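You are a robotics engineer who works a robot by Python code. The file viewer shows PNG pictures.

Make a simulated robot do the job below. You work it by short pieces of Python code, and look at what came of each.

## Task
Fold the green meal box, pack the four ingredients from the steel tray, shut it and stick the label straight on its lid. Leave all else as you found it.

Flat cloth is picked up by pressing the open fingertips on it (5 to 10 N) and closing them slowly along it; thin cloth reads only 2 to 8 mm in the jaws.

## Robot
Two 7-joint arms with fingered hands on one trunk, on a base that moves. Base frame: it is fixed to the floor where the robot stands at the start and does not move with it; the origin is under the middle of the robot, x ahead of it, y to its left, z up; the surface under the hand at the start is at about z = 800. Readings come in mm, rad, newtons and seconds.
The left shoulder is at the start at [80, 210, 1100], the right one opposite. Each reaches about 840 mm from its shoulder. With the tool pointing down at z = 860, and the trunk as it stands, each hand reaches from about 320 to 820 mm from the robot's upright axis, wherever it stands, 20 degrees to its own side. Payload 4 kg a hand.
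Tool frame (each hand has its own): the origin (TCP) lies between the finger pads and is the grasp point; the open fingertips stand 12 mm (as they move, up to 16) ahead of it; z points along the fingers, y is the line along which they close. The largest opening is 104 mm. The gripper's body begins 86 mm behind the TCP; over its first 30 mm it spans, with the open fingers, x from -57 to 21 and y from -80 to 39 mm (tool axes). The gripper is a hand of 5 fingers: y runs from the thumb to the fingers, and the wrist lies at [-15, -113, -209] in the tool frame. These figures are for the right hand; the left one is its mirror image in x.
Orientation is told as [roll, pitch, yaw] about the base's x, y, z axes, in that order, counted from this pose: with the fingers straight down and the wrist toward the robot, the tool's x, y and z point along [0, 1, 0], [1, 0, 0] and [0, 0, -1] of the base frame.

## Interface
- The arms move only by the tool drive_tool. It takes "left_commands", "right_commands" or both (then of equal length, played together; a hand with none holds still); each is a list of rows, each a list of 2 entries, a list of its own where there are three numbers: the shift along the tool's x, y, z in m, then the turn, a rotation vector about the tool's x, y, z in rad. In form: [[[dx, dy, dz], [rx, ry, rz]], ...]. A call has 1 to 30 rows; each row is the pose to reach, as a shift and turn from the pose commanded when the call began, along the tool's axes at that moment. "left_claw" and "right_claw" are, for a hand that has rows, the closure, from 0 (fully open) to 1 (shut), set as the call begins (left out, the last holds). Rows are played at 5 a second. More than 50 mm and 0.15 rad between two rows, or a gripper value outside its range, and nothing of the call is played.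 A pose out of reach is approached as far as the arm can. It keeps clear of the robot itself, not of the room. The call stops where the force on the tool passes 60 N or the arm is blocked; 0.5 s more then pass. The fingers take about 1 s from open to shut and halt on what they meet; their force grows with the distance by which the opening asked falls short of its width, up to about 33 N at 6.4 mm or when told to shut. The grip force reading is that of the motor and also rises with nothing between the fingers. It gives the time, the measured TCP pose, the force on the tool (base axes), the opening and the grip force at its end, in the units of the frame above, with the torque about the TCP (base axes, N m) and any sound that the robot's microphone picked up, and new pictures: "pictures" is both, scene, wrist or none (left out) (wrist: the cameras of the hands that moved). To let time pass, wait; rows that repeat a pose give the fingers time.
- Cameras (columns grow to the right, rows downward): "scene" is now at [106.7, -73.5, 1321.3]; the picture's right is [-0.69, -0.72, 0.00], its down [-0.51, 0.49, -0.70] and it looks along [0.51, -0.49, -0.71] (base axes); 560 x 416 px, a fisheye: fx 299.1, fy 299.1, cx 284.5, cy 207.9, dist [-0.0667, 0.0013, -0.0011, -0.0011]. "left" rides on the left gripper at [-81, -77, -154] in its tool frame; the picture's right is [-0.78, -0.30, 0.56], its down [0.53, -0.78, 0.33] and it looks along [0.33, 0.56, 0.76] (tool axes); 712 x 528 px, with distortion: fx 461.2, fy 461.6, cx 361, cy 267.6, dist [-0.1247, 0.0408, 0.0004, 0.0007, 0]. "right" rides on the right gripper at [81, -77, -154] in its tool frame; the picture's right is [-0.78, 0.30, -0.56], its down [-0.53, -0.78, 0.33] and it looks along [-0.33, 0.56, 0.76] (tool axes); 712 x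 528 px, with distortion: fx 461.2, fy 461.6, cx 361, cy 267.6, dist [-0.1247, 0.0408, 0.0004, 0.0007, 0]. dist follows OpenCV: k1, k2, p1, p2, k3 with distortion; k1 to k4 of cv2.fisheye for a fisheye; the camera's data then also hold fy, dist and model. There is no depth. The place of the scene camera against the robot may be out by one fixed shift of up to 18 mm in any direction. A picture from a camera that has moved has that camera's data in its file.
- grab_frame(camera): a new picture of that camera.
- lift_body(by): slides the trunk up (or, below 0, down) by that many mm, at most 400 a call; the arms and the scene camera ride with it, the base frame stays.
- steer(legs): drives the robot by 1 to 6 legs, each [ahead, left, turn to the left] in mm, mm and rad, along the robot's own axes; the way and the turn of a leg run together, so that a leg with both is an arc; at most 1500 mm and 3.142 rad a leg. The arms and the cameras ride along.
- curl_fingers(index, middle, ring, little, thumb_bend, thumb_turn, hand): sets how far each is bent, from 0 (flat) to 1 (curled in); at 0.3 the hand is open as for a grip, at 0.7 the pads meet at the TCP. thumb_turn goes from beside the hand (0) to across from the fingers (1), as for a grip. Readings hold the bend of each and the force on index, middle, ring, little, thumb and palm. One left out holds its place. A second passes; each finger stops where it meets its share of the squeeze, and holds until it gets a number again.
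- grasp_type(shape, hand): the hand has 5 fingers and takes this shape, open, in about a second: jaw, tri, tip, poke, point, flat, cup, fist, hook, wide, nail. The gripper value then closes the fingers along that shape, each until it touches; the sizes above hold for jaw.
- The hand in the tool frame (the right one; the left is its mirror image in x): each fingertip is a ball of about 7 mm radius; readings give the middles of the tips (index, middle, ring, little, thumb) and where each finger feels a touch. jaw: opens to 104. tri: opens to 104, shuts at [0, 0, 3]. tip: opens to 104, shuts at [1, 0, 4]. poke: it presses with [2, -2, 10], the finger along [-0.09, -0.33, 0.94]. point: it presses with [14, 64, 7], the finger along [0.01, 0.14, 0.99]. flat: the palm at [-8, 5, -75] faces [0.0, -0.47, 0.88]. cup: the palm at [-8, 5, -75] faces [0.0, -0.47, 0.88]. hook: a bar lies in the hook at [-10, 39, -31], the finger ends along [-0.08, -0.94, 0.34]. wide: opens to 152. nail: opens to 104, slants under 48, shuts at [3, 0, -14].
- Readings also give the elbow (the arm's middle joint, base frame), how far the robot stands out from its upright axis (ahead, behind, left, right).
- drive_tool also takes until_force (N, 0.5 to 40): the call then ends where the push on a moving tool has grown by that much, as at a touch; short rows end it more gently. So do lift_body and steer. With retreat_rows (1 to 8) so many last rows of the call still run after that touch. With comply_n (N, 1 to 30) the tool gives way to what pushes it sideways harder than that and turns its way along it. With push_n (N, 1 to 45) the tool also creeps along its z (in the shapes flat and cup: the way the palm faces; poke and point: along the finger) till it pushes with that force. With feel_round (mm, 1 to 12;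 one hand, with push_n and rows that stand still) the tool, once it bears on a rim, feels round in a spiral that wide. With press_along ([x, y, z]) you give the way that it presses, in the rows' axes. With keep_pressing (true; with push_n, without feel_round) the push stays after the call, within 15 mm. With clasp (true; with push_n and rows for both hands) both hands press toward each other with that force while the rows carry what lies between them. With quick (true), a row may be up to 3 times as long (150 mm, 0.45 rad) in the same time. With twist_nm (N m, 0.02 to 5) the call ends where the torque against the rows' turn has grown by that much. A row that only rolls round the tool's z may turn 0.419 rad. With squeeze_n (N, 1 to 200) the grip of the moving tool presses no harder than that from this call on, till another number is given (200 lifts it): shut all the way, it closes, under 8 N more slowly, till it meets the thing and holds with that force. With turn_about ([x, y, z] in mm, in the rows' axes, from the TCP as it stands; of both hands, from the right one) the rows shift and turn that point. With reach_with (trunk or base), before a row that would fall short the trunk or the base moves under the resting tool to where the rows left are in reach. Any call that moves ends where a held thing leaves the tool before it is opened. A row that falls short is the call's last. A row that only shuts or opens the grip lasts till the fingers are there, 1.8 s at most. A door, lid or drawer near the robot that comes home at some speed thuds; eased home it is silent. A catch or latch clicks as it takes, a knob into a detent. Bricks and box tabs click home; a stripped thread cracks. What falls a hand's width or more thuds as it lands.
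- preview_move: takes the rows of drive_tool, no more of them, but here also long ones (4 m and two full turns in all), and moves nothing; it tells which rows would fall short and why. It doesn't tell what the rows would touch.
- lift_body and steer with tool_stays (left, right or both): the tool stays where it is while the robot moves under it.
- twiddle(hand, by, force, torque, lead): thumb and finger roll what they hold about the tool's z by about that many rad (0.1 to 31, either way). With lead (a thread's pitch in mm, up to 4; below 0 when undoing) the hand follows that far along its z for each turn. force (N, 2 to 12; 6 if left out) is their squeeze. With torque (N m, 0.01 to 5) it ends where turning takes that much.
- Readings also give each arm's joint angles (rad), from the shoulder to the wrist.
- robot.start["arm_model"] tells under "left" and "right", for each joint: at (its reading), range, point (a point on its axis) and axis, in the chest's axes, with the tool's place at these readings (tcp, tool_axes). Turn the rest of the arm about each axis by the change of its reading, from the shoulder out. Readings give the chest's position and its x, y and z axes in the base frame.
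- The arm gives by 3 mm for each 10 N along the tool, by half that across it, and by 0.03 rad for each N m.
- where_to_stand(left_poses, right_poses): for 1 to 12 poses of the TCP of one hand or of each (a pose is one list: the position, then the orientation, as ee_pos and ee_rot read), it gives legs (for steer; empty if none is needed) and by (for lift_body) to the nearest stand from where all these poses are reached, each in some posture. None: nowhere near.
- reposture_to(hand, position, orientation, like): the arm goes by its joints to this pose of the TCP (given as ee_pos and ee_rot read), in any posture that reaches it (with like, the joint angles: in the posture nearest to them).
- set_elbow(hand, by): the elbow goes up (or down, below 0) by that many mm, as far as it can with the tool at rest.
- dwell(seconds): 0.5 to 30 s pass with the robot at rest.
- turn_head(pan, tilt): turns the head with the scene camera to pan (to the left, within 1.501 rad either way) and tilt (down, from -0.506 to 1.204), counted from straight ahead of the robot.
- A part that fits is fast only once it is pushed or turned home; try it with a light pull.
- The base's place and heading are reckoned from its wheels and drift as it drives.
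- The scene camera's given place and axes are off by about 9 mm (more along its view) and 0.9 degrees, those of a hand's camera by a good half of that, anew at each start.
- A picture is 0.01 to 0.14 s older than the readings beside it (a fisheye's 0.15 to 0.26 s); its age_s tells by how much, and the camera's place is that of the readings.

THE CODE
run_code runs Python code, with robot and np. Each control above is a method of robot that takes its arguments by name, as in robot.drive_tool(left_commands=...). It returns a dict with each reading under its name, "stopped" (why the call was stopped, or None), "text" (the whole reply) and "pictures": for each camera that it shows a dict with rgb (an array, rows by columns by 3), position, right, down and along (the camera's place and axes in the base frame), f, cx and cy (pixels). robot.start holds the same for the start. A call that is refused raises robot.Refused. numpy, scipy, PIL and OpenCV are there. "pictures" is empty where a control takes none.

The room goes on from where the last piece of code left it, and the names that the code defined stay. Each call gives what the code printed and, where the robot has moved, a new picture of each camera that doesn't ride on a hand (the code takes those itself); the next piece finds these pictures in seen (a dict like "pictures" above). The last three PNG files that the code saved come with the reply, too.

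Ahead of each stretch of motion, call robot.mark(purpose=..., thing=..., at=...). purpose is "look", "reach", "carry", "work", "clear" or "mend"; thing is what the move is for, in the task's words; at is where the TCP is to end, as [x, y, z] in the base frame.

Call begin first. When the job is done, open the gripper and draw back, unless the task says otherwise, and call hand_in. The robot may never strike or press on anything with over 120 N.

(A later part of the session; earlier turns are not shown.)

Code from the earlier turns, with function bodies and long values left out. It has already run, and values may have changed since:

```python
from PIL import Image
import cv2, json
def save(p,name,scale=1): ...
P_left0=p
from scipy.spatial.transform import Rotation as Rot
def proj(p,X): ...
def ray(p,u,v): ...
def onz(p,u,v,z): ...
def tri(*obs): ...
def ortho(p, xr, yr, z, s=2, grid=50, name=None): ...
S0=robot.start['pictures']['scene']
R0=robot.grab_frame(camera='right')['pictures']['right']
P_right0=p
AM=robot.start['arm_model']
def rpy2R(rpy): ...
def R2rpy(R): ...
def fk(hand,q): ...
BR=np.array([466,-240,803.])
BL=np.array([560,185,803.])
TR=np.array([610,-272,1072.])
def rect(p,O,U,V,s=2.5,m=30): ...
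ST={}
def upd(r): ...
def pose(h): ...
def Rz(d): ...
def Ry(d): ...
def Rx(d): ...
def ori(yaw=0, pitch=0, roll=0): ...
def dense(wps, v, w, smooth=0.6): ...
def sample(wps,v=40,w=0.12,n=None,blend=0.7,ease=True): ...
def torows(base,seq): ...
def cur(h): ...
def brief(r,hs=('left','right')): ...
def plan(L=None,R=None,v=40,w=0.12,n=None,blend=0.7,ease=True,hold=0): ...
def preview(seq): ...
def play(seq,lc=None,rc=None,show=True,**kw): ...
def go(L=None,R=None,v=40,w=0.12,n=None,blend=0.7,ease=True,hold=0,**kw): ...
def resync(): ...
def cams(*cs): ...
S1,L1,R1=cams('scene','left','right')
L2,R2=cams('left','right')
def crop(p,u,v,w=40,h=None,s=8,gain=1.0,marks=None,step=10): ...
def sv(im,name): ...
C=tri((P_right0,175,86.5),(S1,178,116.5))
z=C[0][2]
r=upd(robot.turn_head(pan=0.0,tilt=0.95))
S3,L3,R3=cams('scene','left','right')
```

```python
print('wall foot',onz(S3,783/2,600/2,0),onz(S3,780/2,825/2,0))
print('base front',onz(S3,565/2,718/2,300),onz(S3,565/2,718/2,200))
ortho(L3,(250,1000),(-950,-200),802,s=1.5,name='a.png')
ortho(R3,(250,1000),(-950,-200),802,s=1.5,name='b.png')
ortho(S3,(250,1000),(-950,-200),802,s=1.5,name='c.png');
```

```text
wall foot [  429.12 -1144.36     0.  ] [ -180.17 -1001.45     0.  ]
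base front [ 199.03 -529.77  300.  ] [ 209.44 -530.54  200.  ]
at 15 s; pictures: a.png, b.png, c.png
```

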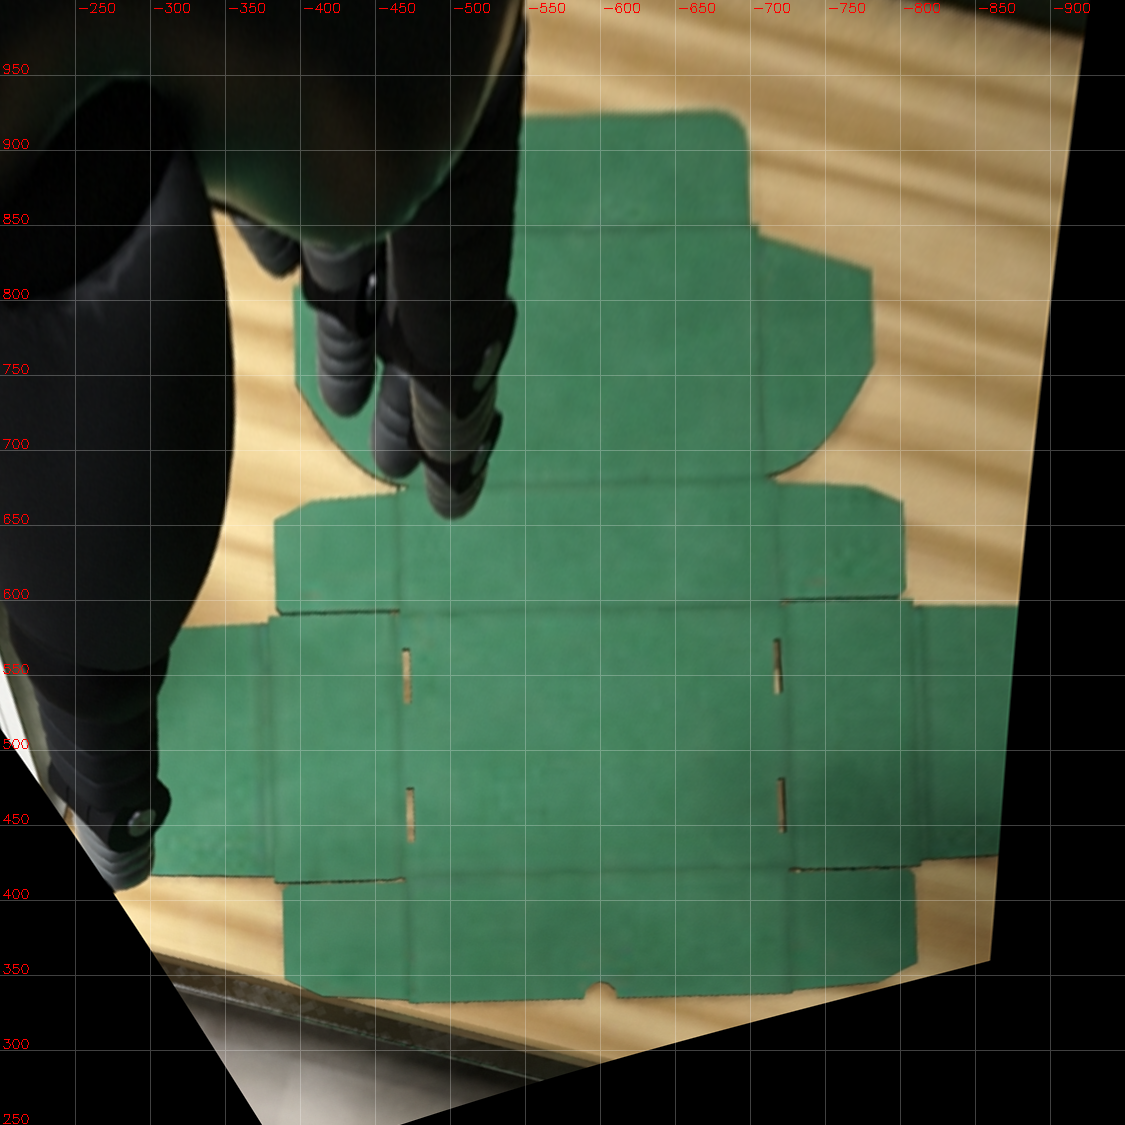

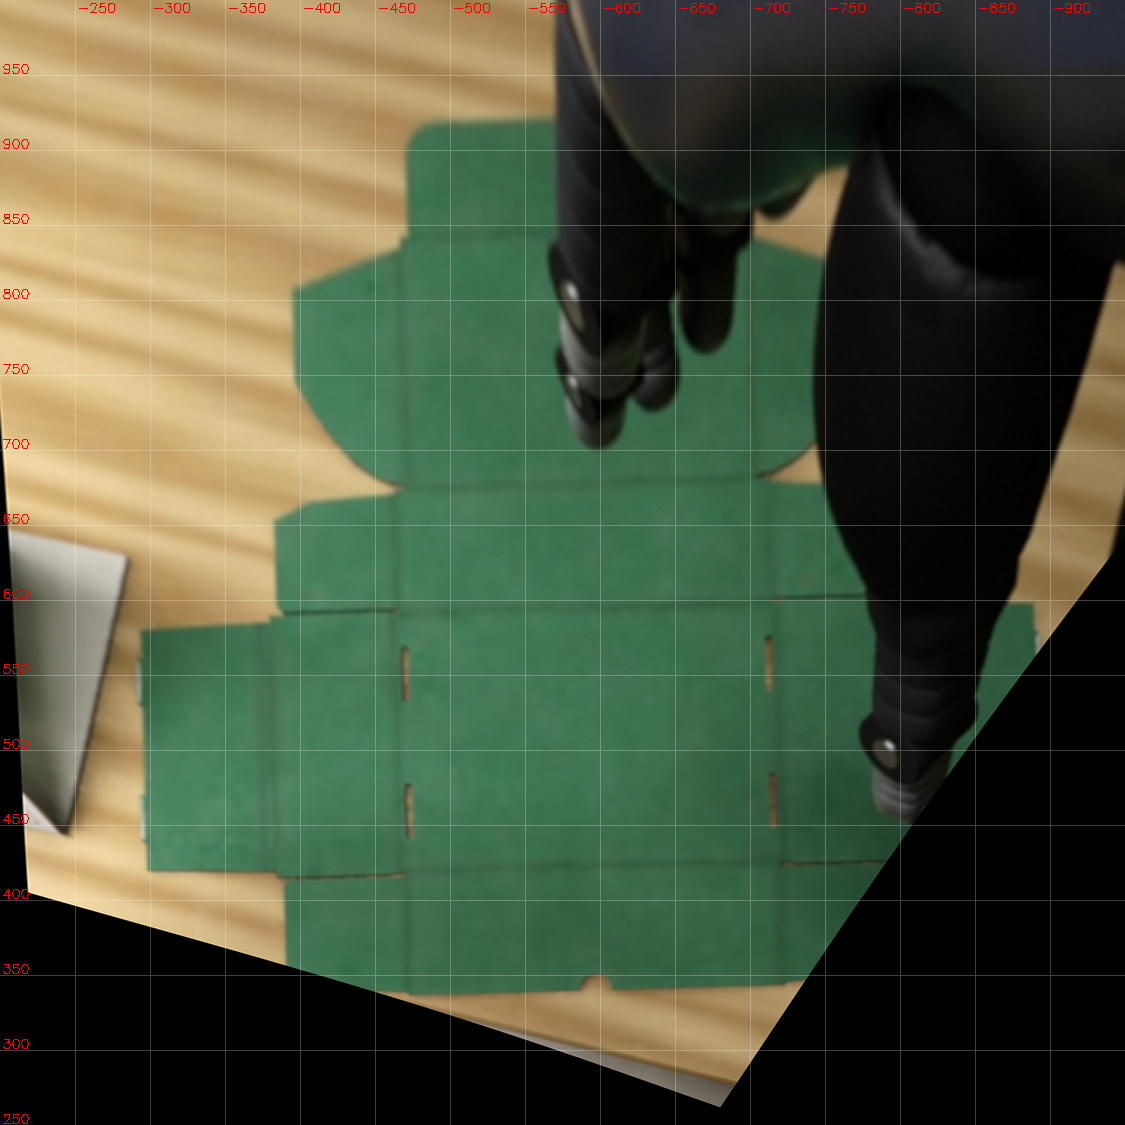

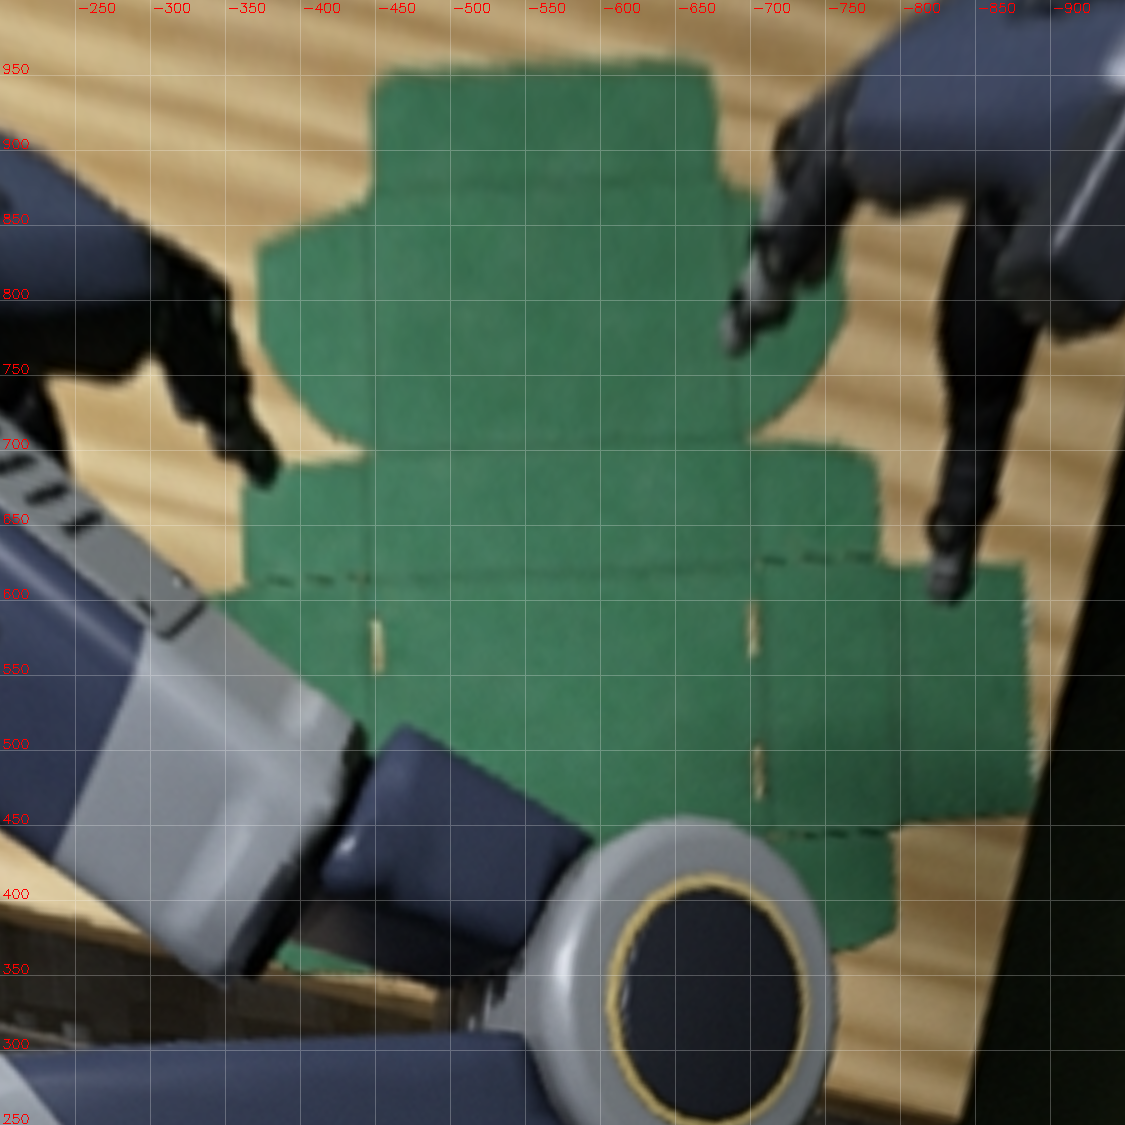

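```python
from scipy.optimize import least_squares
def patch(p,c,z,half,s=3):
    im=ortho(p,(c[0]-half,c[0]+half),(c[1]-half,c[1]+half),z,s=s,grid=0).astype(np.float32)
    g=(im[...,1]-im[...,0])/(im.sum(-1)+30)
    return cv2.GaussianBlur(g,(0,0),2.0)
def match(pa,pb,c,z,half=16,search=12,off=(0,0),s=3):
    A=patch(pa,c,z,half,s); cb=np.array(c,float)+off; B=patch(pb,cb,z,half+search,s)
    m=cv2.matchTemplate(B,A,cv2.TM_CCOEFF_NORMED); _,sc,_,(j,i)=cv2.minMaxLoc(m)
    if 0<i<m.shape[0]-1 and 0<j<m.shape[1]-1:
        di=0.5*(m[i-1,j]-m[i+1,j])/(m[i-1,j]-2*m[i,j]+m[i+1,j]); dj=0.5*(m[i,j-1]-m[i,j+1])/(m[i,j-1]-2*m[i,j]+m[i,j+1])
    else: return None,0
    return cb+np.array([search-(i+di)/s,search-(j+dj)/s]),sc
feats={'sLf':(457,-473,L3),'sLb':(549,-470,L3),'sRf':(463,-721,L3),'sRb':(556,-718,L3),'notch':(342,-600,L3),'eLf':(347,-391,L3),'eLb':(654,-384,L3),
'gLf':(414,-385,L3),'gLb':(587,-380,L3),'eRb':(666,-802,L3),'gRb':(599,-806,L3),'gRf':(424,-812,L3),'eRf':(357,-810,L3),'dR':(819,-781,L3),'dRn':(845,-703,L3),'tR':(920,-692,L3),'vR':(682,-725,L3),
'iLf':(420,-298,R3),'iLb':(579,-294,R3),'dL':(807,-396,R3),'dLn':(837,-468,R3),'tL':(912,-477,R3),'vL':(676,-452,R3)}
views={'L3':(L3,'left',1,(0,0)),'R3':(R3,'right',1,(0,0)),'R0':(R0,'right',0,(4,2)),'R1':(R1,'right',0,(4,2)),'S3':(S3,'scene',1,(22,20)),'S0':(S0,'scene',0,(32,-8)),'S1':(S1,'scene',0,(25,-15)),'PR':(P_right0,'scene',0,(25,-15)),'PL':(P_left0,'scene',0,(20,-8))}
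OBS=[]
for f,(x,y,ref) in feats.items():
    row=[]
    for vn,(p,cam,st,off) in views.items():
        uv=proj(p,[x+off[0],y+off[1],802])
        H_,W_=p['rgb'].shape[:2]
        if not(12<uv[0]<W_-12 and 12<uv[1]<H_-12): continue
        half=24 if f[0]=='s' else 16
        c,sc=match(ref,p,(x,y),802,half=half,search=22 if cam=='scene' else 12,off=np.array(off))
        if sc>(0.8 if cam=='scene' and f[0]=='s' else 0.9):
            OBS.append((f,vn,proj(p,[c[0],c[1],802]))); row.append(f"{vn}({c[0]-x:.1f},{c[1]-y:.1f})")
    print(f,' '.join(row))
# fingertips in the hand cameras
def tipsW(h,st=None):
    st=st or ST
    return np.array(st[h+'_ee_pos'])+np.array(st[h+'_fingertips'])@rpy2R(st[h+'_ee_rot']).T
mL=proj(L3,tipsW('left'));mR=proj(R3,tipsW('right'));print(mL,mR)
sv(np.hstack([crop(L3,310,245,70,50,5,1.8,mL),crop(L3,420,490,40,50,5,1.8,mL)]),'a.png')
sv(np.hstack([crop(R3,410,255,70,50,5,1.8,mR),crop(R3,305,490,40,50,5,1.8,mR)]),'b.png')
mS=proj(S3,np.vstack([tipsW('left'),tipsW('right')]));print(mS)
sv(np.hstack([crop(S3,205,170,30,40,7,2.2,mS),crop(S3,335,160,45,40,7,2.2,mS)]),'c.png')
```

```text
sLf L3(-0.0,0.0) R3(2.9,0.6) R0(3.8,1.9) R1(4.6,0.4) S0(26.6,-5.4) S1(20.6,-2.0) PR(23.2,-5.8) PL(23.5,-4.9)
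sLb L3(-0.0,-0.0) R3(1.2,0.8) R0(2.0,1.7) R1(3.6,0.2) S3(20.3,19.5) S0(31.1,-4.5) S1(21.4,-0.9) PR(25.2,-4.6) PL(24.2,-3.0)
sRf L3(0.0,-0.0) R3(3.0,5.5) S3(22.5,15.2) S1(22.6,-5.1)
sRb L3(0.0,0.0) R3(2.2,5.4) R1(2.8,3.9) S3(26.0,16.3)
notch L3(0.0,-0.0) R3(5.2,3.1) R1(6.1,2.9) S0(26.9,-9.6) PR(24.2,-9.0)
eLf L3(-0.0,0.0) R0(5.7,0.3) R1(5.8,-1.3) S0(22.1,-4.6) PR(18.9,-5.0) PL(16.8,-3.4)
eLb L3(0.0,0.0) R3(-0.4,-0.7) R0(1.1,-0.3) R1(2.6,-1.5) S0(32.3,-2.3) S1(22.1,-0.1) PR(27.0,-2.6) PL(29.1,-0.6)
gLf L3(-0.0,0.0) R3(3.4,-1.4) R0(4.9,0.3) R1(5.5,-1.2) S0(25.7,-4.8) S1(19.7,-2.7) PR(22.3,-4.9) PL(21.1,-3.2)
gLb L3(0.0,-0.0) R3(0.1,-1.4) R0(1.8,-0.1) R1(2.9,-1.5) S3(20.4,19.8) S0(29.7,-1.4) S1(20.6,0.2) PR(24.9,-2.2) PL(26.3,-0.1)
eRb L3(0.0,-0.0) S3(27.5,18.0) S0(37.3,-11.6) S1(25.8,-2.2) PR(31.7,-12.5)
gRb L3(0.0,0.0) S3(26.0,17.5) S0(34.7,-10.5) PR(29.3,-9.7)
gRf L3(0.0,-0.0) S3(24.7,14.8)
eRf L3(-0.0,-0.0) R1(5.0,7.0) S3(22.7,14.6) S0(30.3,-14.0) S1(25.3,-5.7) PR(26.3,-11.8)
dR L3(0.0,-0.0) R0(-3.1,7.1) S0(42.9,-10.3) S1(28.4,-1.7) PR(35.8,-9.9)
dRn L3(-0.0,-0.0) R0(-3.9,5.8) R1(-0.2,3.0) S3(31.2,21.7) S0(41.1,-5.5) S1(27.3,1.0) PR(32.7,-6.8)
tR L3(0.0,-0.0) R0(-4.0,4.8) R1(-0.1,2.5) S3(31.9,22.7) S0(45.4,-5.1) S1(29.2,1.1) PR(37.1,-4.6)
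vR L3(-0.0,-0.0) R3(0.6,5.0) S3(27.4,19.1) S0(37.0,-8.1) S1(26.4,2.0) PR(32.4,-10.1)
iLf R3(0.0,0.0) R0(1.7,1.7) R1(2.4,0.7) S0(21.5,1.5) S1(15.7,2.1) PR(18.1,0.6) PL(17.5,3.0)
iLb R3(-0.0,-0.0) R1(3.3,0.2) S0(26.6,1.6) S1(19.0,2.9) PR(23.6,1.3) PL(24.7,-19.3)
dL R3(0.0,-0.0) R1(3.4,-1.6) S3(28.7,23.6) S0(40.9,-1.7) S1(27.2,1.1) PR(33.5,-1.9)
dLn R3(-0.0,0.0) R1(3.5,-1.7) S3(29.9,22.9) S0(42.7,-2.9) S1(28.2,-0.1) PR(35.0,-3.2) PL(14.4,8.4)
tL R3(-0.0,-0.0) R1(3.4,-2.3) S3(33.7,22.7) S0(46.0,-5.7) S1(30.0,-0.6) PR(37.7,-5.6)
vL R3(-0.0,0.0) R0(1.2,1.9) R1(2.9,-0.4) S3(23.9,19.2) S0(34.9,-3.7) S1(24.3,-1.2) PR(29.6,-3.4) PL(31.6,-2.9)
[[339.1  243.54]
 [313.7  261.93]
 [282.35 276.4 ]
 [234.31 282.94]
 [412.41 503.08]] [[385.23 242.84]
 [410.53 259.91]
 [440.89 277.29]
 [490.34 284.17]
 [309.89 503.83]]
[[215.04 182.94]
 [208.09 179.39]
 [200.54 173.99]
 [191.47 164.47]
 [168.04 231.18]
 [313.15 152.4 ]
 [318.31 148.09]
 [324.67 142.49]
 [331.58 131.76]
 [366.9  185.52]]
at 15 s; pictures: a.png, b.png, c.png
```

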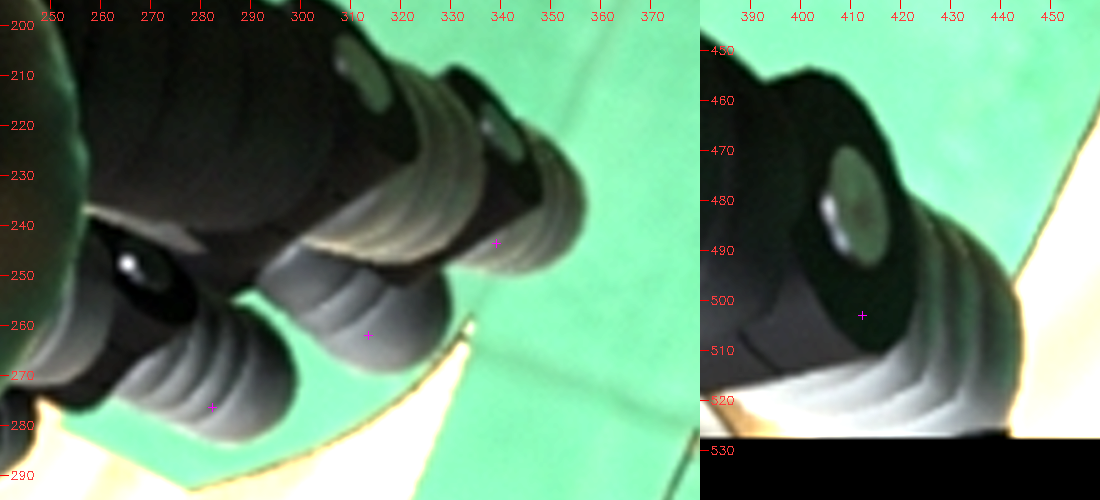

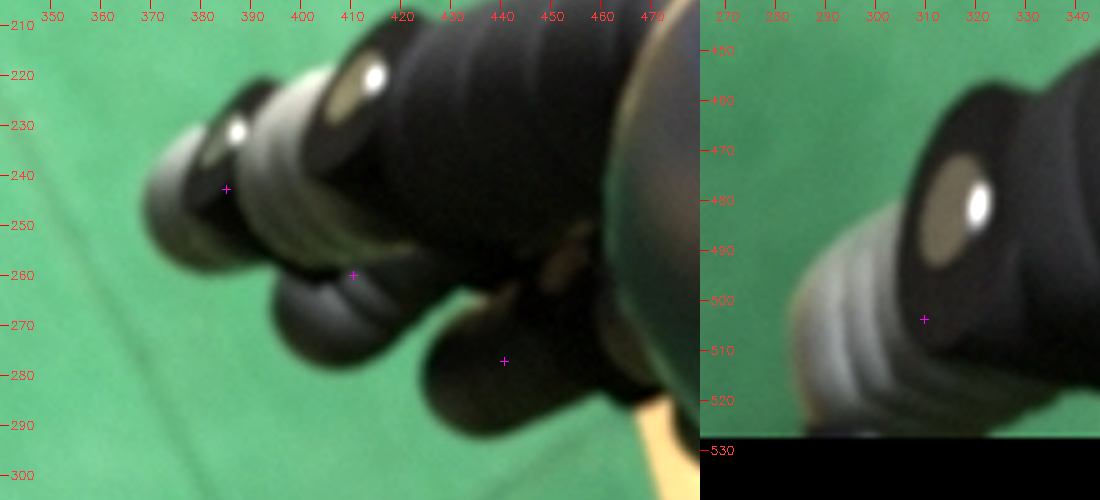

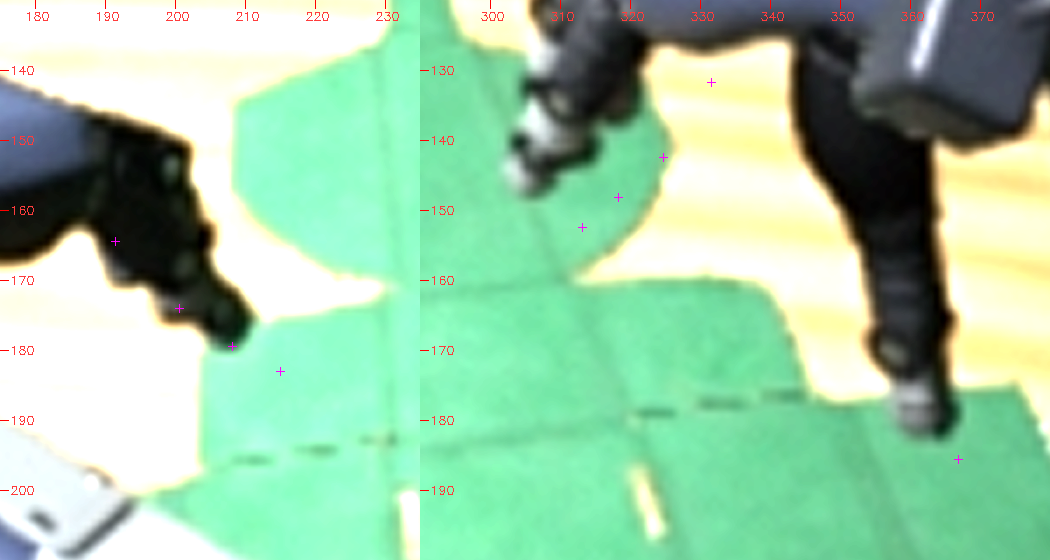

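```python
OBS=[o for o in OBS if not(o[1]=='PL' and o[0] in('iLb','dLn'))]
TL=np.array(ST['left_ee_pos'])+np.array([[-6,59,3.3],[11,59.3,4.3],[28,60,0.3],[0,-59.5,2]])@pose('left')[1].T
TR_=np.array(ST['right_ee_pos'])+np.array([[6,58.7,3.2],[-11,59.3,4.3],[-28,60,0.3],[0,-59.5,2]])@pose('right')[1].T
KN=[(L3,'left',TL[0],(343,235.7),1.5),(L3,'left',TL[1],(316.3,255.5),1.5),(L3,'left',TL[2],(285.7,269.7),1.5),(L3,'left',TL[3],(424,507),4),
(R3,'right',TR_[0],(382.8,245.2),1.5),(R3,'right',TR_[1],(408.5,265),1.5),(R3,'right',TR_[2],(438,278.7),1.5),(R3,'right',TR_[3],(304,511),4),
(S3,'scene',TL[0],(207.3,176.2),1),(S3,'scene',TR_[0],(305.5,144.2),1),(S3,'scene',TR_[3],(362,178.3),1)]
CAL={'left':np.zeros(9),'right':np.zeros(9),'scene':np.zeros(9)}
def fix(p,cam,c=None,head=None):
    c=CAL[cam] if c is None else c
    A=np.array([p['right'],p['down'],p['along']]).T
    A2=A@Rot.from_rotvec(c[3:6]*1e-3).as_matrix()
    q=dict(p); q['position']=p['position']+A@c[:3]
    if cam=='scene': q['position']=q['position']+Rz(np.degrees(p.get('heading',0) if head is None else head))@c[6:9]
    q['right'],q['down'],q['along']=A2.T; return q
S3['heading']=-0.148
fn=list(feats); vn_=list(views)
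def resid(x):
    c={'left':np.r_[x[0:6],0,0,0],'right':np.r_[x[6:12],0,0,0],'scene':x[12:21]}
    od=x[21:24]; z=x[24]; P=x[25:25+2*len(fn)].reshape(-1,2); pv=x[25+2*len(fn):].reshape(-1,6)
    V={}
    for i,(k,(p,cam,st,off)) in enumerate(views.items()): V[k]=fix(p,cam,c[cam]+np.r_[pv[i],0,0,0])
    res=[]
    for f,vn,uv in OBS:
        X=np.r_[P[fn.index(f)],z]
        if views[vn][2]==0: X=Rz(od[2])@(X-[500,-600,0])+[500+od[0],-600+od[1],0]
        res+=list((proj(V[vn],X)-uv)/0.5)
    for p,cam,X,uv,s in KN: res+=list((proj(fix(p,cam,c[cam]),X)-uv)/s)
    res+=list(x[0:3]/3)+list(x[3:6]/6)+list(x[6:9]/3)+list(x[9:12]/6)+list(x[12:15]/6)+list(x[15:18]/10)+list(x[18:21]/9)+list(od/[5,5,0.5])+[(z-802)/4]+list((pv/[.5,.5,.5,1.5,1.5,1.5]).ravel())
    return np.array(res)
x0=np.r_[np.zeros(24),802,np.array([feats[f][:2] for f in fn],float).ravel(),np.zeros(6*len(views))]
sol=least_squares(resid,x0,loss='soft_l1');x=sol.x
print(x[:6],x[6:12],x[12:21],x[21:25],np.sqrt(np.mean(sol.fun**2)))
print('sd',np.sqrt(np.diag(np.linalg.inv(sol.jac.T@sol.jac)))[:29])
CAL={'left':np.r_[x[0:6],0,0,0],'right':np.r_[x[6:12],0,0,0],'scene':x[12:21].copy()}
FP={f:x[25+2*i:27+2*i] for i,f in enumerate(fn)};ZB=x[24]
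cen=np.mean([FP[k] for k in('sLf','sLb','sRf','sRb')],0)
d=sum(FP[a]-FP[b] for a,b in(('sLf','sRf'),('sLb','sRb'),('eLf','eRf'),('eLb','eRb'),('gLb','gRb'))); yaw=np.degrees(np.arctan2(-d[0],d[1]))
print(cen,yaw)
def cams(*cs):
    out=[]
    for c in cs:
        p=robot.grab_frame(camera=c)['pictures'][c]; p['heading']=ST['robot x, y, heading'][2]
        q=fix(p,c); q['raw']=p; q['cam']=c; out.append(q)
    return out
BOX={'c':np.r_[cen,ZB],'yaw':yaw}
def B(u,v,w=0): return BOX['c']+Rz(BOX['yaw'])@np.array([u,v,w],float)
def toB(X): return Rz(BOX['yaw']).T@(np.asarray(X)-BOX['c'])
def inB(p):
    q=dict(p);Rm=Rz(BOX['yaw']).T;q['position']=toB(p['position'])
    for k in('right','down','along'):q[k]=Rm@p[k]
    return q
ortho(inB(fix(L3,'left')),(-200,440),(-320,320),0,s=2,name='a.png')
ortho(inB(fix(R3,'right')),(-200,440),(-320,320),0,s=2,name='b.png');
```

```text
[-0.76  2.03  7.8  -3.29 -7.29 -1.67] [ 1.46 -1.28 -0.5   2.91 -0.86  0.14] [ 5.02  7.9   2.69 -3.75  6.49  8.4   2.76 -2.88 -6.48] [  1.1   -2.85  -0.28 802.54] 0.43250571269364874
sd [0.78 0.79 1.51 3.02 2.91 2.67 0.63 0.65 1.44 2.35 1.97 2.24 1.59 4.09 3.42 1.93 2.5  1.99 1.61 1.85 5.36 0.95 1.3  0.11 1.8  1.44 0.87 1.67 0.97]
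[ 511.   -589.19] 1.7219269398883437
at 15 s; pictures: a.png, b.png
```

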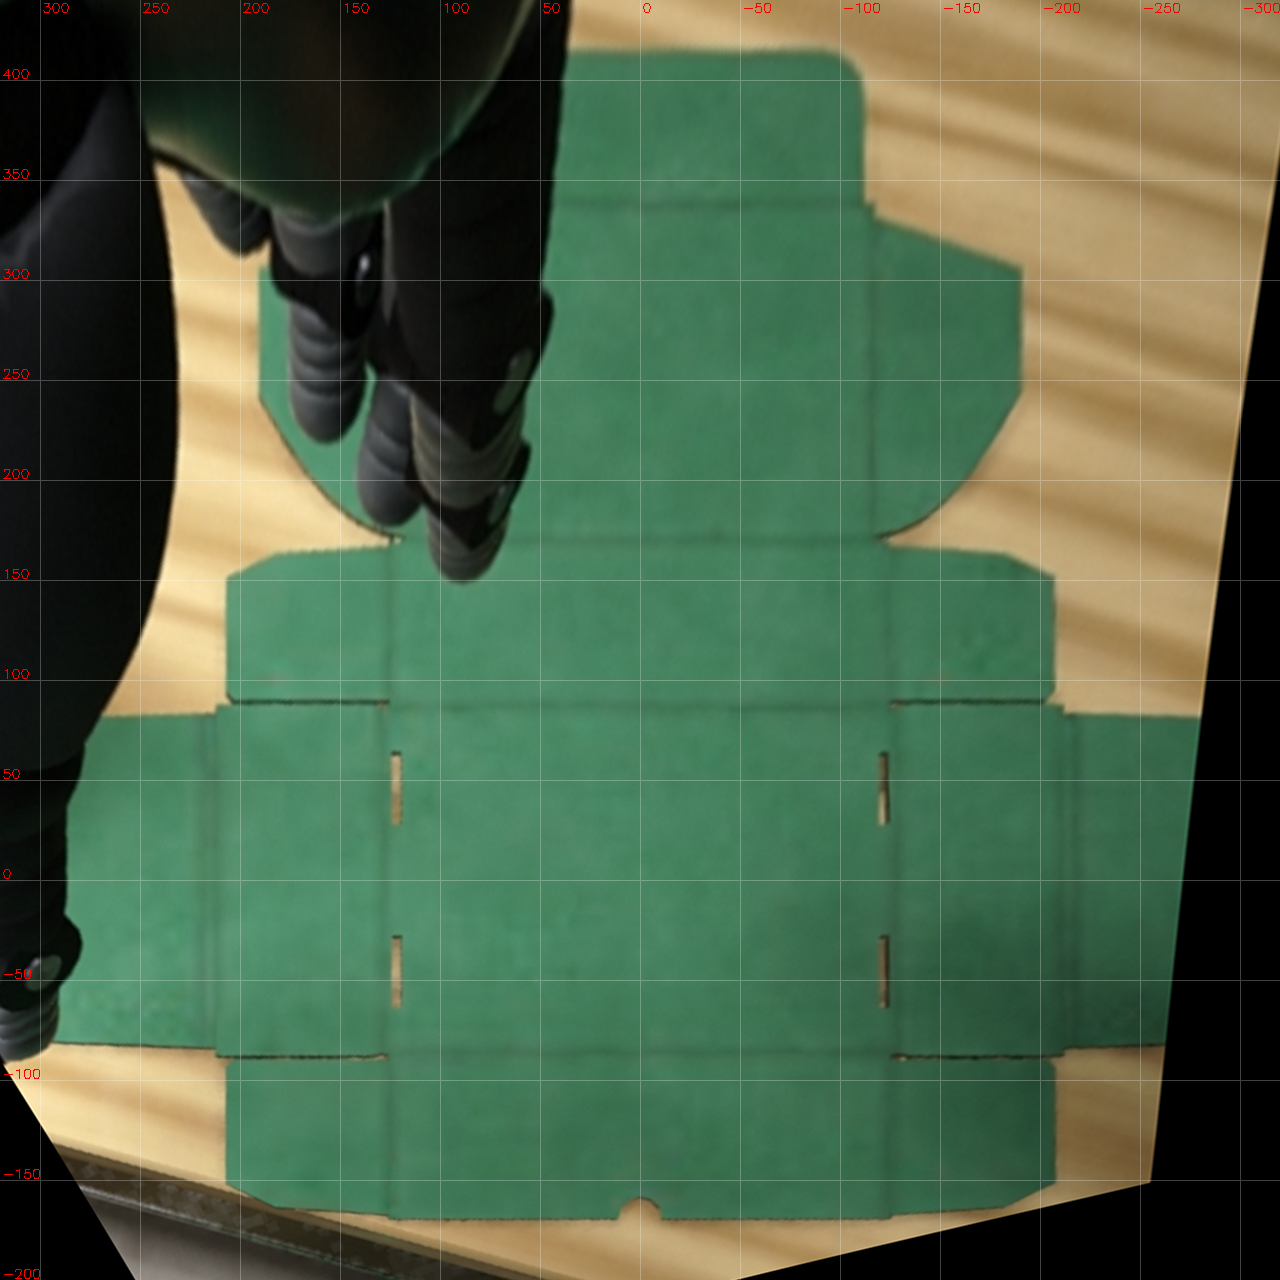

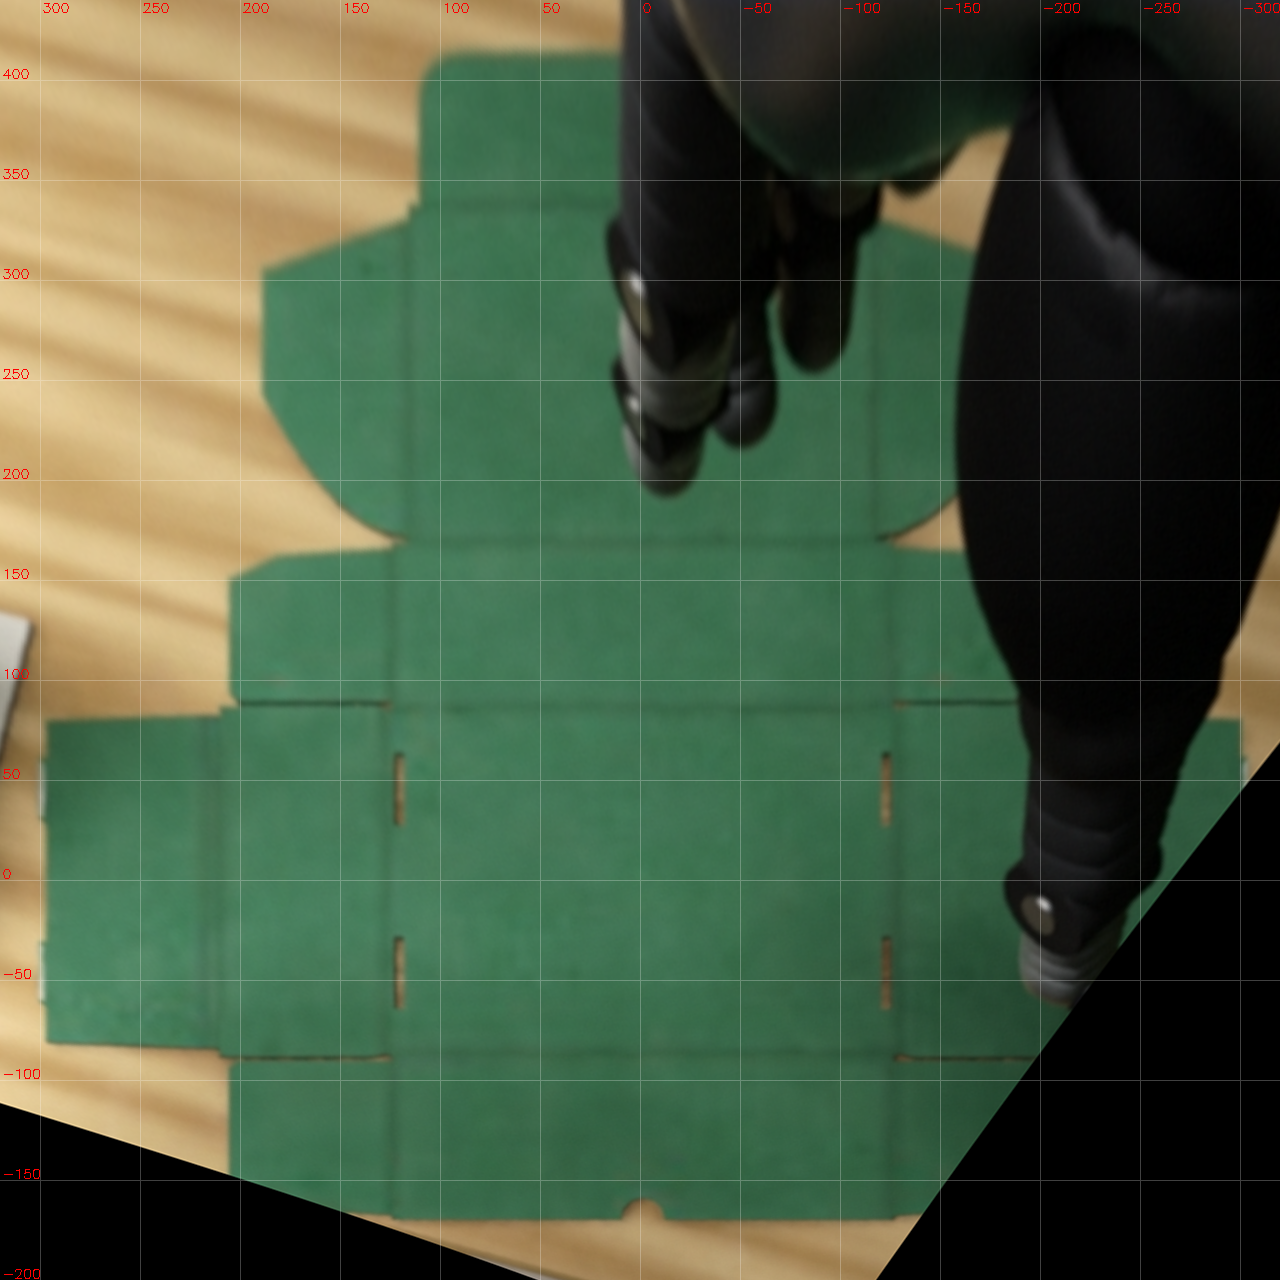

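```python
def chest(): return np.array(ST['chest position'],float), np.array(ST['chest axes'],float).T
LO=np.array(AM['left']['range'])[:,0];HI=np.array(AM['left']['range'])[:,1]
def ik(h,p,R,q0,qn=None,dz=0,wn=0.02):
    c,A=chest(); c=c+[0,0,dz]; pc=A.T@(np.array(p)-c);Rc=A.T@R
    qn=np.array(q0 if qn is None else qn,float)
    def f(q):
        pp,RR,_,_=fk(h,q)
        return np.r_[(pp-pc)/100,Rot.from_matrix(Rc.T@RR).as_rotvec()*2,(q-qn)*wn]
    s=least_squares(f,np.clip(q0,LO+.02,HI-.02),bounds=(LO+.01,HI-.01))
    pp,RR,pts,ax=fk(h,s.x)
    return s.x,np.linalg.norm(s.fun[:3])*100,np.degrees(np.linalg.norm(s.fun[3:6])/2),pts@A.T+c
def toRob(X):
    x,y,th=ST['robot x, y, heading']; return (np.asarray(X)-[x,y,0])@Rz(np.degrees(th))
QN=np.array([0.7,0.8,-0.9,1.7,1.1,-1.3,0.1])
def show_ik(h,p,R,q0=QN,dz=0,tag=''):
    q,e,a,pts=ik(h,p,R,q0,dz=dz); print(tag,h,'err %.1f %.1f'%(e,a),'q',q,'elb',toRob(pts[3]).round(0),'wr',toRob(pts[5]).round(0)); return q
def oB(yaw=0,pitch=0,roll=0): return ori(yaw+BOX['yaw'],pitch,roll)
def at(tip,R,X): return (np.array(X,float)-R@np.array(tip,float),R)
show_ik('right',B(20,-20,10),oB(45),tag='hold')
show_ik('right',B(-20,-40,10),oB(45),tag='hold2')
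for yw in (0,-30,-50):
  for pt in (0,15):
    R=oB(yw,pt)
    for X in (B(-195,80,-15),B(-80,70,75)):
        show_ik('left',*at((11,106,-19),R,X),tag=f'flat {yw} {pt}')
```

```text
hold right err 0.0 0.0 q [ 0.28  0.82 -1.08  0.95  1.04 -0.88 -0.57] elb [ 281. -285. 1041.] wr [ 533. -123. 1022.]
hold2 right err 0.0 0.0 q [ 0.47  0.72 -1.16  1.16  0.97 -0.94 -0.54] elb [ 245. -312. 1023.] wr [ 497. -149. 1022.]
flat 0 0 left err 0.1 0.0 q [-0.1  -0.41 -0.83  1.77 -0.9  -1.22  1.22] elb [-50. 237. 983.] wr [140.   4. 978.]
flat 0 0 left err 0.0 0.0 q [ 0.56  0.32 -1.64  1.88 -0.3  -1.66  1.23] elb [150. 279. 968.] wr [ 255.   15. 1068.]
flat 0 15 left err 0.1 0.0 q [-0.35 -0.35 -0.77  1.55 -1.2  -1.22  1.64] elb [-26. 264. 976.] wr [ 99.  -3. 914.]
flat 0 15 left err 0.1 0.0 q [ 0.13 -0.22 -0.95  1.78 -0.96 -1.16  1.11] elb [  2. 217. 962.] wr [ 214.    7. 1004.]
flat -30 0 left err 0.0 0.0 q [ 0.29 -0.78 -0.46  1.97 -0.13 -0.63 -0.32] elb [-138.  155. 1052.] wr [151. 117. 978.]
flat -30 0 left err 0.0 0.0 q [ 0.42 -0.27 -0.7   2.06 -0.09 -1.21 -0.14] elb [-12. 183. 968.] wr [ 266.  128. 1068.]
flat -30 15 left err 0.0 0.0 q [ 0.11 -0.79 -0.31  1.77  0.35 -0.14 -0.67] elb [-147.  191. 1056.] wr [112. 132. 914.]
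flat -30 15 left err 0.0 0.0 q [ 0.4  -0.51 -0.51  1.98  0.12 -0.67 -0.47] elb [ -73.  156. 1000.] wr [ 227.  142. 1004.]
flat -50 0 left err 0.0 0.0 q [ 0.21 -0.62 -0.21  1.97  0.4  -0.92 -0.94] elb [-107.  174. 1020.] wr [190. 183. 978.]
flat -50 0 left err 0.0 0.0 q [ 0.63 -0.14 -0.64  1.99  0.32 -1.38 -0.69] elb [ 26. 186. 958.] wr [ 305.  193. 1068.]
flat -50 15 left err 0.1 0.0 q [ 0.31 -0.67 -0.09  1.78  1.01 -0.78 -1.58] elb [-113.  151. 1030.] wr [158. 210. 914.]
flat -50 15 left err 0.0 0.0 q [ 0.56 -0.32 -0.38  1.91  0.65 -1.08 -1.09] elb [-19. 157. 974.] wr [ 273.  220. 1004.]
at 15 s; pictures: none, as the robot has not moved
```

```python
S3f=fix(S3,'scene');R3f=fix(R3,'right');L3f=fix(L3,'left')
ZT=ZB-2
print('near right corner',toB(onz(S3f,808/2,581/2,ZT)),'right edge',[toB(onz(S3f,u/2,v/2,ZT)) for u,v in((797,450),(778,330))],[toB(onz(R3f,u/1.5,v/1.5,ZT)) for u,v in((690,790),(812,708))])
print('front edge',[toB(onz(L3f,u/1.5,v/1.5,ZT)) for u,v in((1066,348),(900,585),(742,788))])
robot.mark(purpose="reach", thing="front wall of the green meal box", at=[170,-720,830])
r=upd(robot.grasp_type(shape='flat',hand='right')); print(r['text'])
S4,L4,R4=cams('scene','left','right')
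sv(crop(S4,370,110,100,90,5,1.5),'a.png');save(R4,'b.png',1.5)
qL=show_ik('left',B(0,40,120),oB(-70))
q0=np.array(ST['left_joint angles']);c,A=chest()
for t in np.linspace(0,1,9):
    pp,RR,pts,_=fk('left',q0+(qL-q0)*t); print(toRob(A@pp+c).round(0),toRob(A@pts[3]+c).round(0),toRob(A@pts[5]+c).round(0))
```

```text
near right corner [-278.59 -247.03   -2.  ] right edge [array([ -98.86, -300.7 ,   -2.  ]), array([ 114.46, -361.94,   -2.  ])] [array([ 116.23, -356.59,   -2.  ]), array([ 290.54, -404.93,   -2.  ])]
front edge [array([-208.93,   -9.35,   -2.  ]), array([-169.79,  147.89,   -2.  ]), array([-133.27,  291.21,   -2.  ])]
time_s: 16.3
left_ee_pos: [373.5, -408.7, 1080.6]
left_ee_rot: [-0.002, 0.001, -0.669]
left_force: [0.4, -0.2, 0.2]
left_wrist_torque: [-0.02, -0.02, 0.0]
left_opening: 103.7
left_grasp_force: 0.1
left_shape: jaw
left_bend: [0.3, 0.3, 0.3, 0.3, 0.3, 0.97]
left_finger forces: [0.1, 0.1, 0.0, 0.0, 0.1, 0.0]
left_fingertips: [[-6.0, 58.4, 3.5], [11.1, 59.4, 4.7], [28.2, 59.8, 0.0], [42.8, 57.7, -19.3], [0.8, -58.9, 2.3]]
left_joint angles: [-0.967, 1.271, 1.215, 2.225, -0.812, -2.021, -1.389]
left_elbow: [173.7, -572.0, 1158.1]
right_ee_pos: [415.5, -667.5, 1084.7]
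right_ee_rot: [-0.004, 0.0, 0.637]
right_force: [-0.4, 0.2, 0.3]
right_wrist_torque: [0.03, 0.01, 0.0]
right_opening: 0.1
right_grasp_force: 0.0
right_shape: flat
right_bend: [0.02, 0.03, 0.05, 0.05, 0.32, 0.11]
right_finger forces: [0.0, 0.0, 0.0, 0.0, 0.1, 0.1]
right_fingertips: [[11.0, 93.4, -20.1], [-9.4, 102.0, -14.6], [-32.0, 92.0, -17.3], [-52.8, 71.5, -32.1], [46.1, 52.9, -45.2]]
right_joint angles: [0.689, 1.145, -1.03, 1.85, 1.141, -1.531, 0.126]
right_elbow: [172.0, -932.3, 1119.5]
trunk travel left (down, up): [-627.0, 213.0]
robot x, y, heading: [-44.6, -501.5, -0.148]
stands out: [579.0, 270.0, 299.0, 471.0]
chest position: [-42.0, -503.2, 1252.7]
chest axes: [[0.9897, -0.1431, -0.0025], [0.1431, 0.9897, 0.0008], [0.0023, -0.0012, 1.0]]
head pan, tilt: [0.0, 0.949]
 left err 0.0 0.0 q [ 0.42  0.91 -1.08  1.3   1.06 -1.17 -0.45] elb [ 282.  322. 1060.] wr [ 511.  140. 1132.]
[ 397.  154. 1082.] [ 227.  -33. 1158.] [ 306.  224. 1291.]
[ 484.  176. 1163.] [ 264.    2. 1140.] [ 327.  220. 1337.]
[ 540.  167. 1241.] [ 294.   44. 1124.] [ 345.  203. 1374.]
[ 576.  129. 1287.] [ 315.   92. 1109.] [ 367.  174. 1393.]
[ 600.   77. 1284.] [ 327.  141. 1096.] [ 396.  143. 1388.]
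[ 614.   31. 1230.] [ 328.  191. 1085.] [ 431.  116. 1357.]
[ 614.    8. 1139.] [ 321.  239. 1075.] [ 468.  104. 1300.]
[ 595.   11. 1030.] [ 305.  283. 1067.] [ 497.  112. 1223.]
[555.  35. 923.] [ 282.  322. 1060.] [ 511.  140. 1132.]
at 16 s; pictures: scene, a.png, b.png
```

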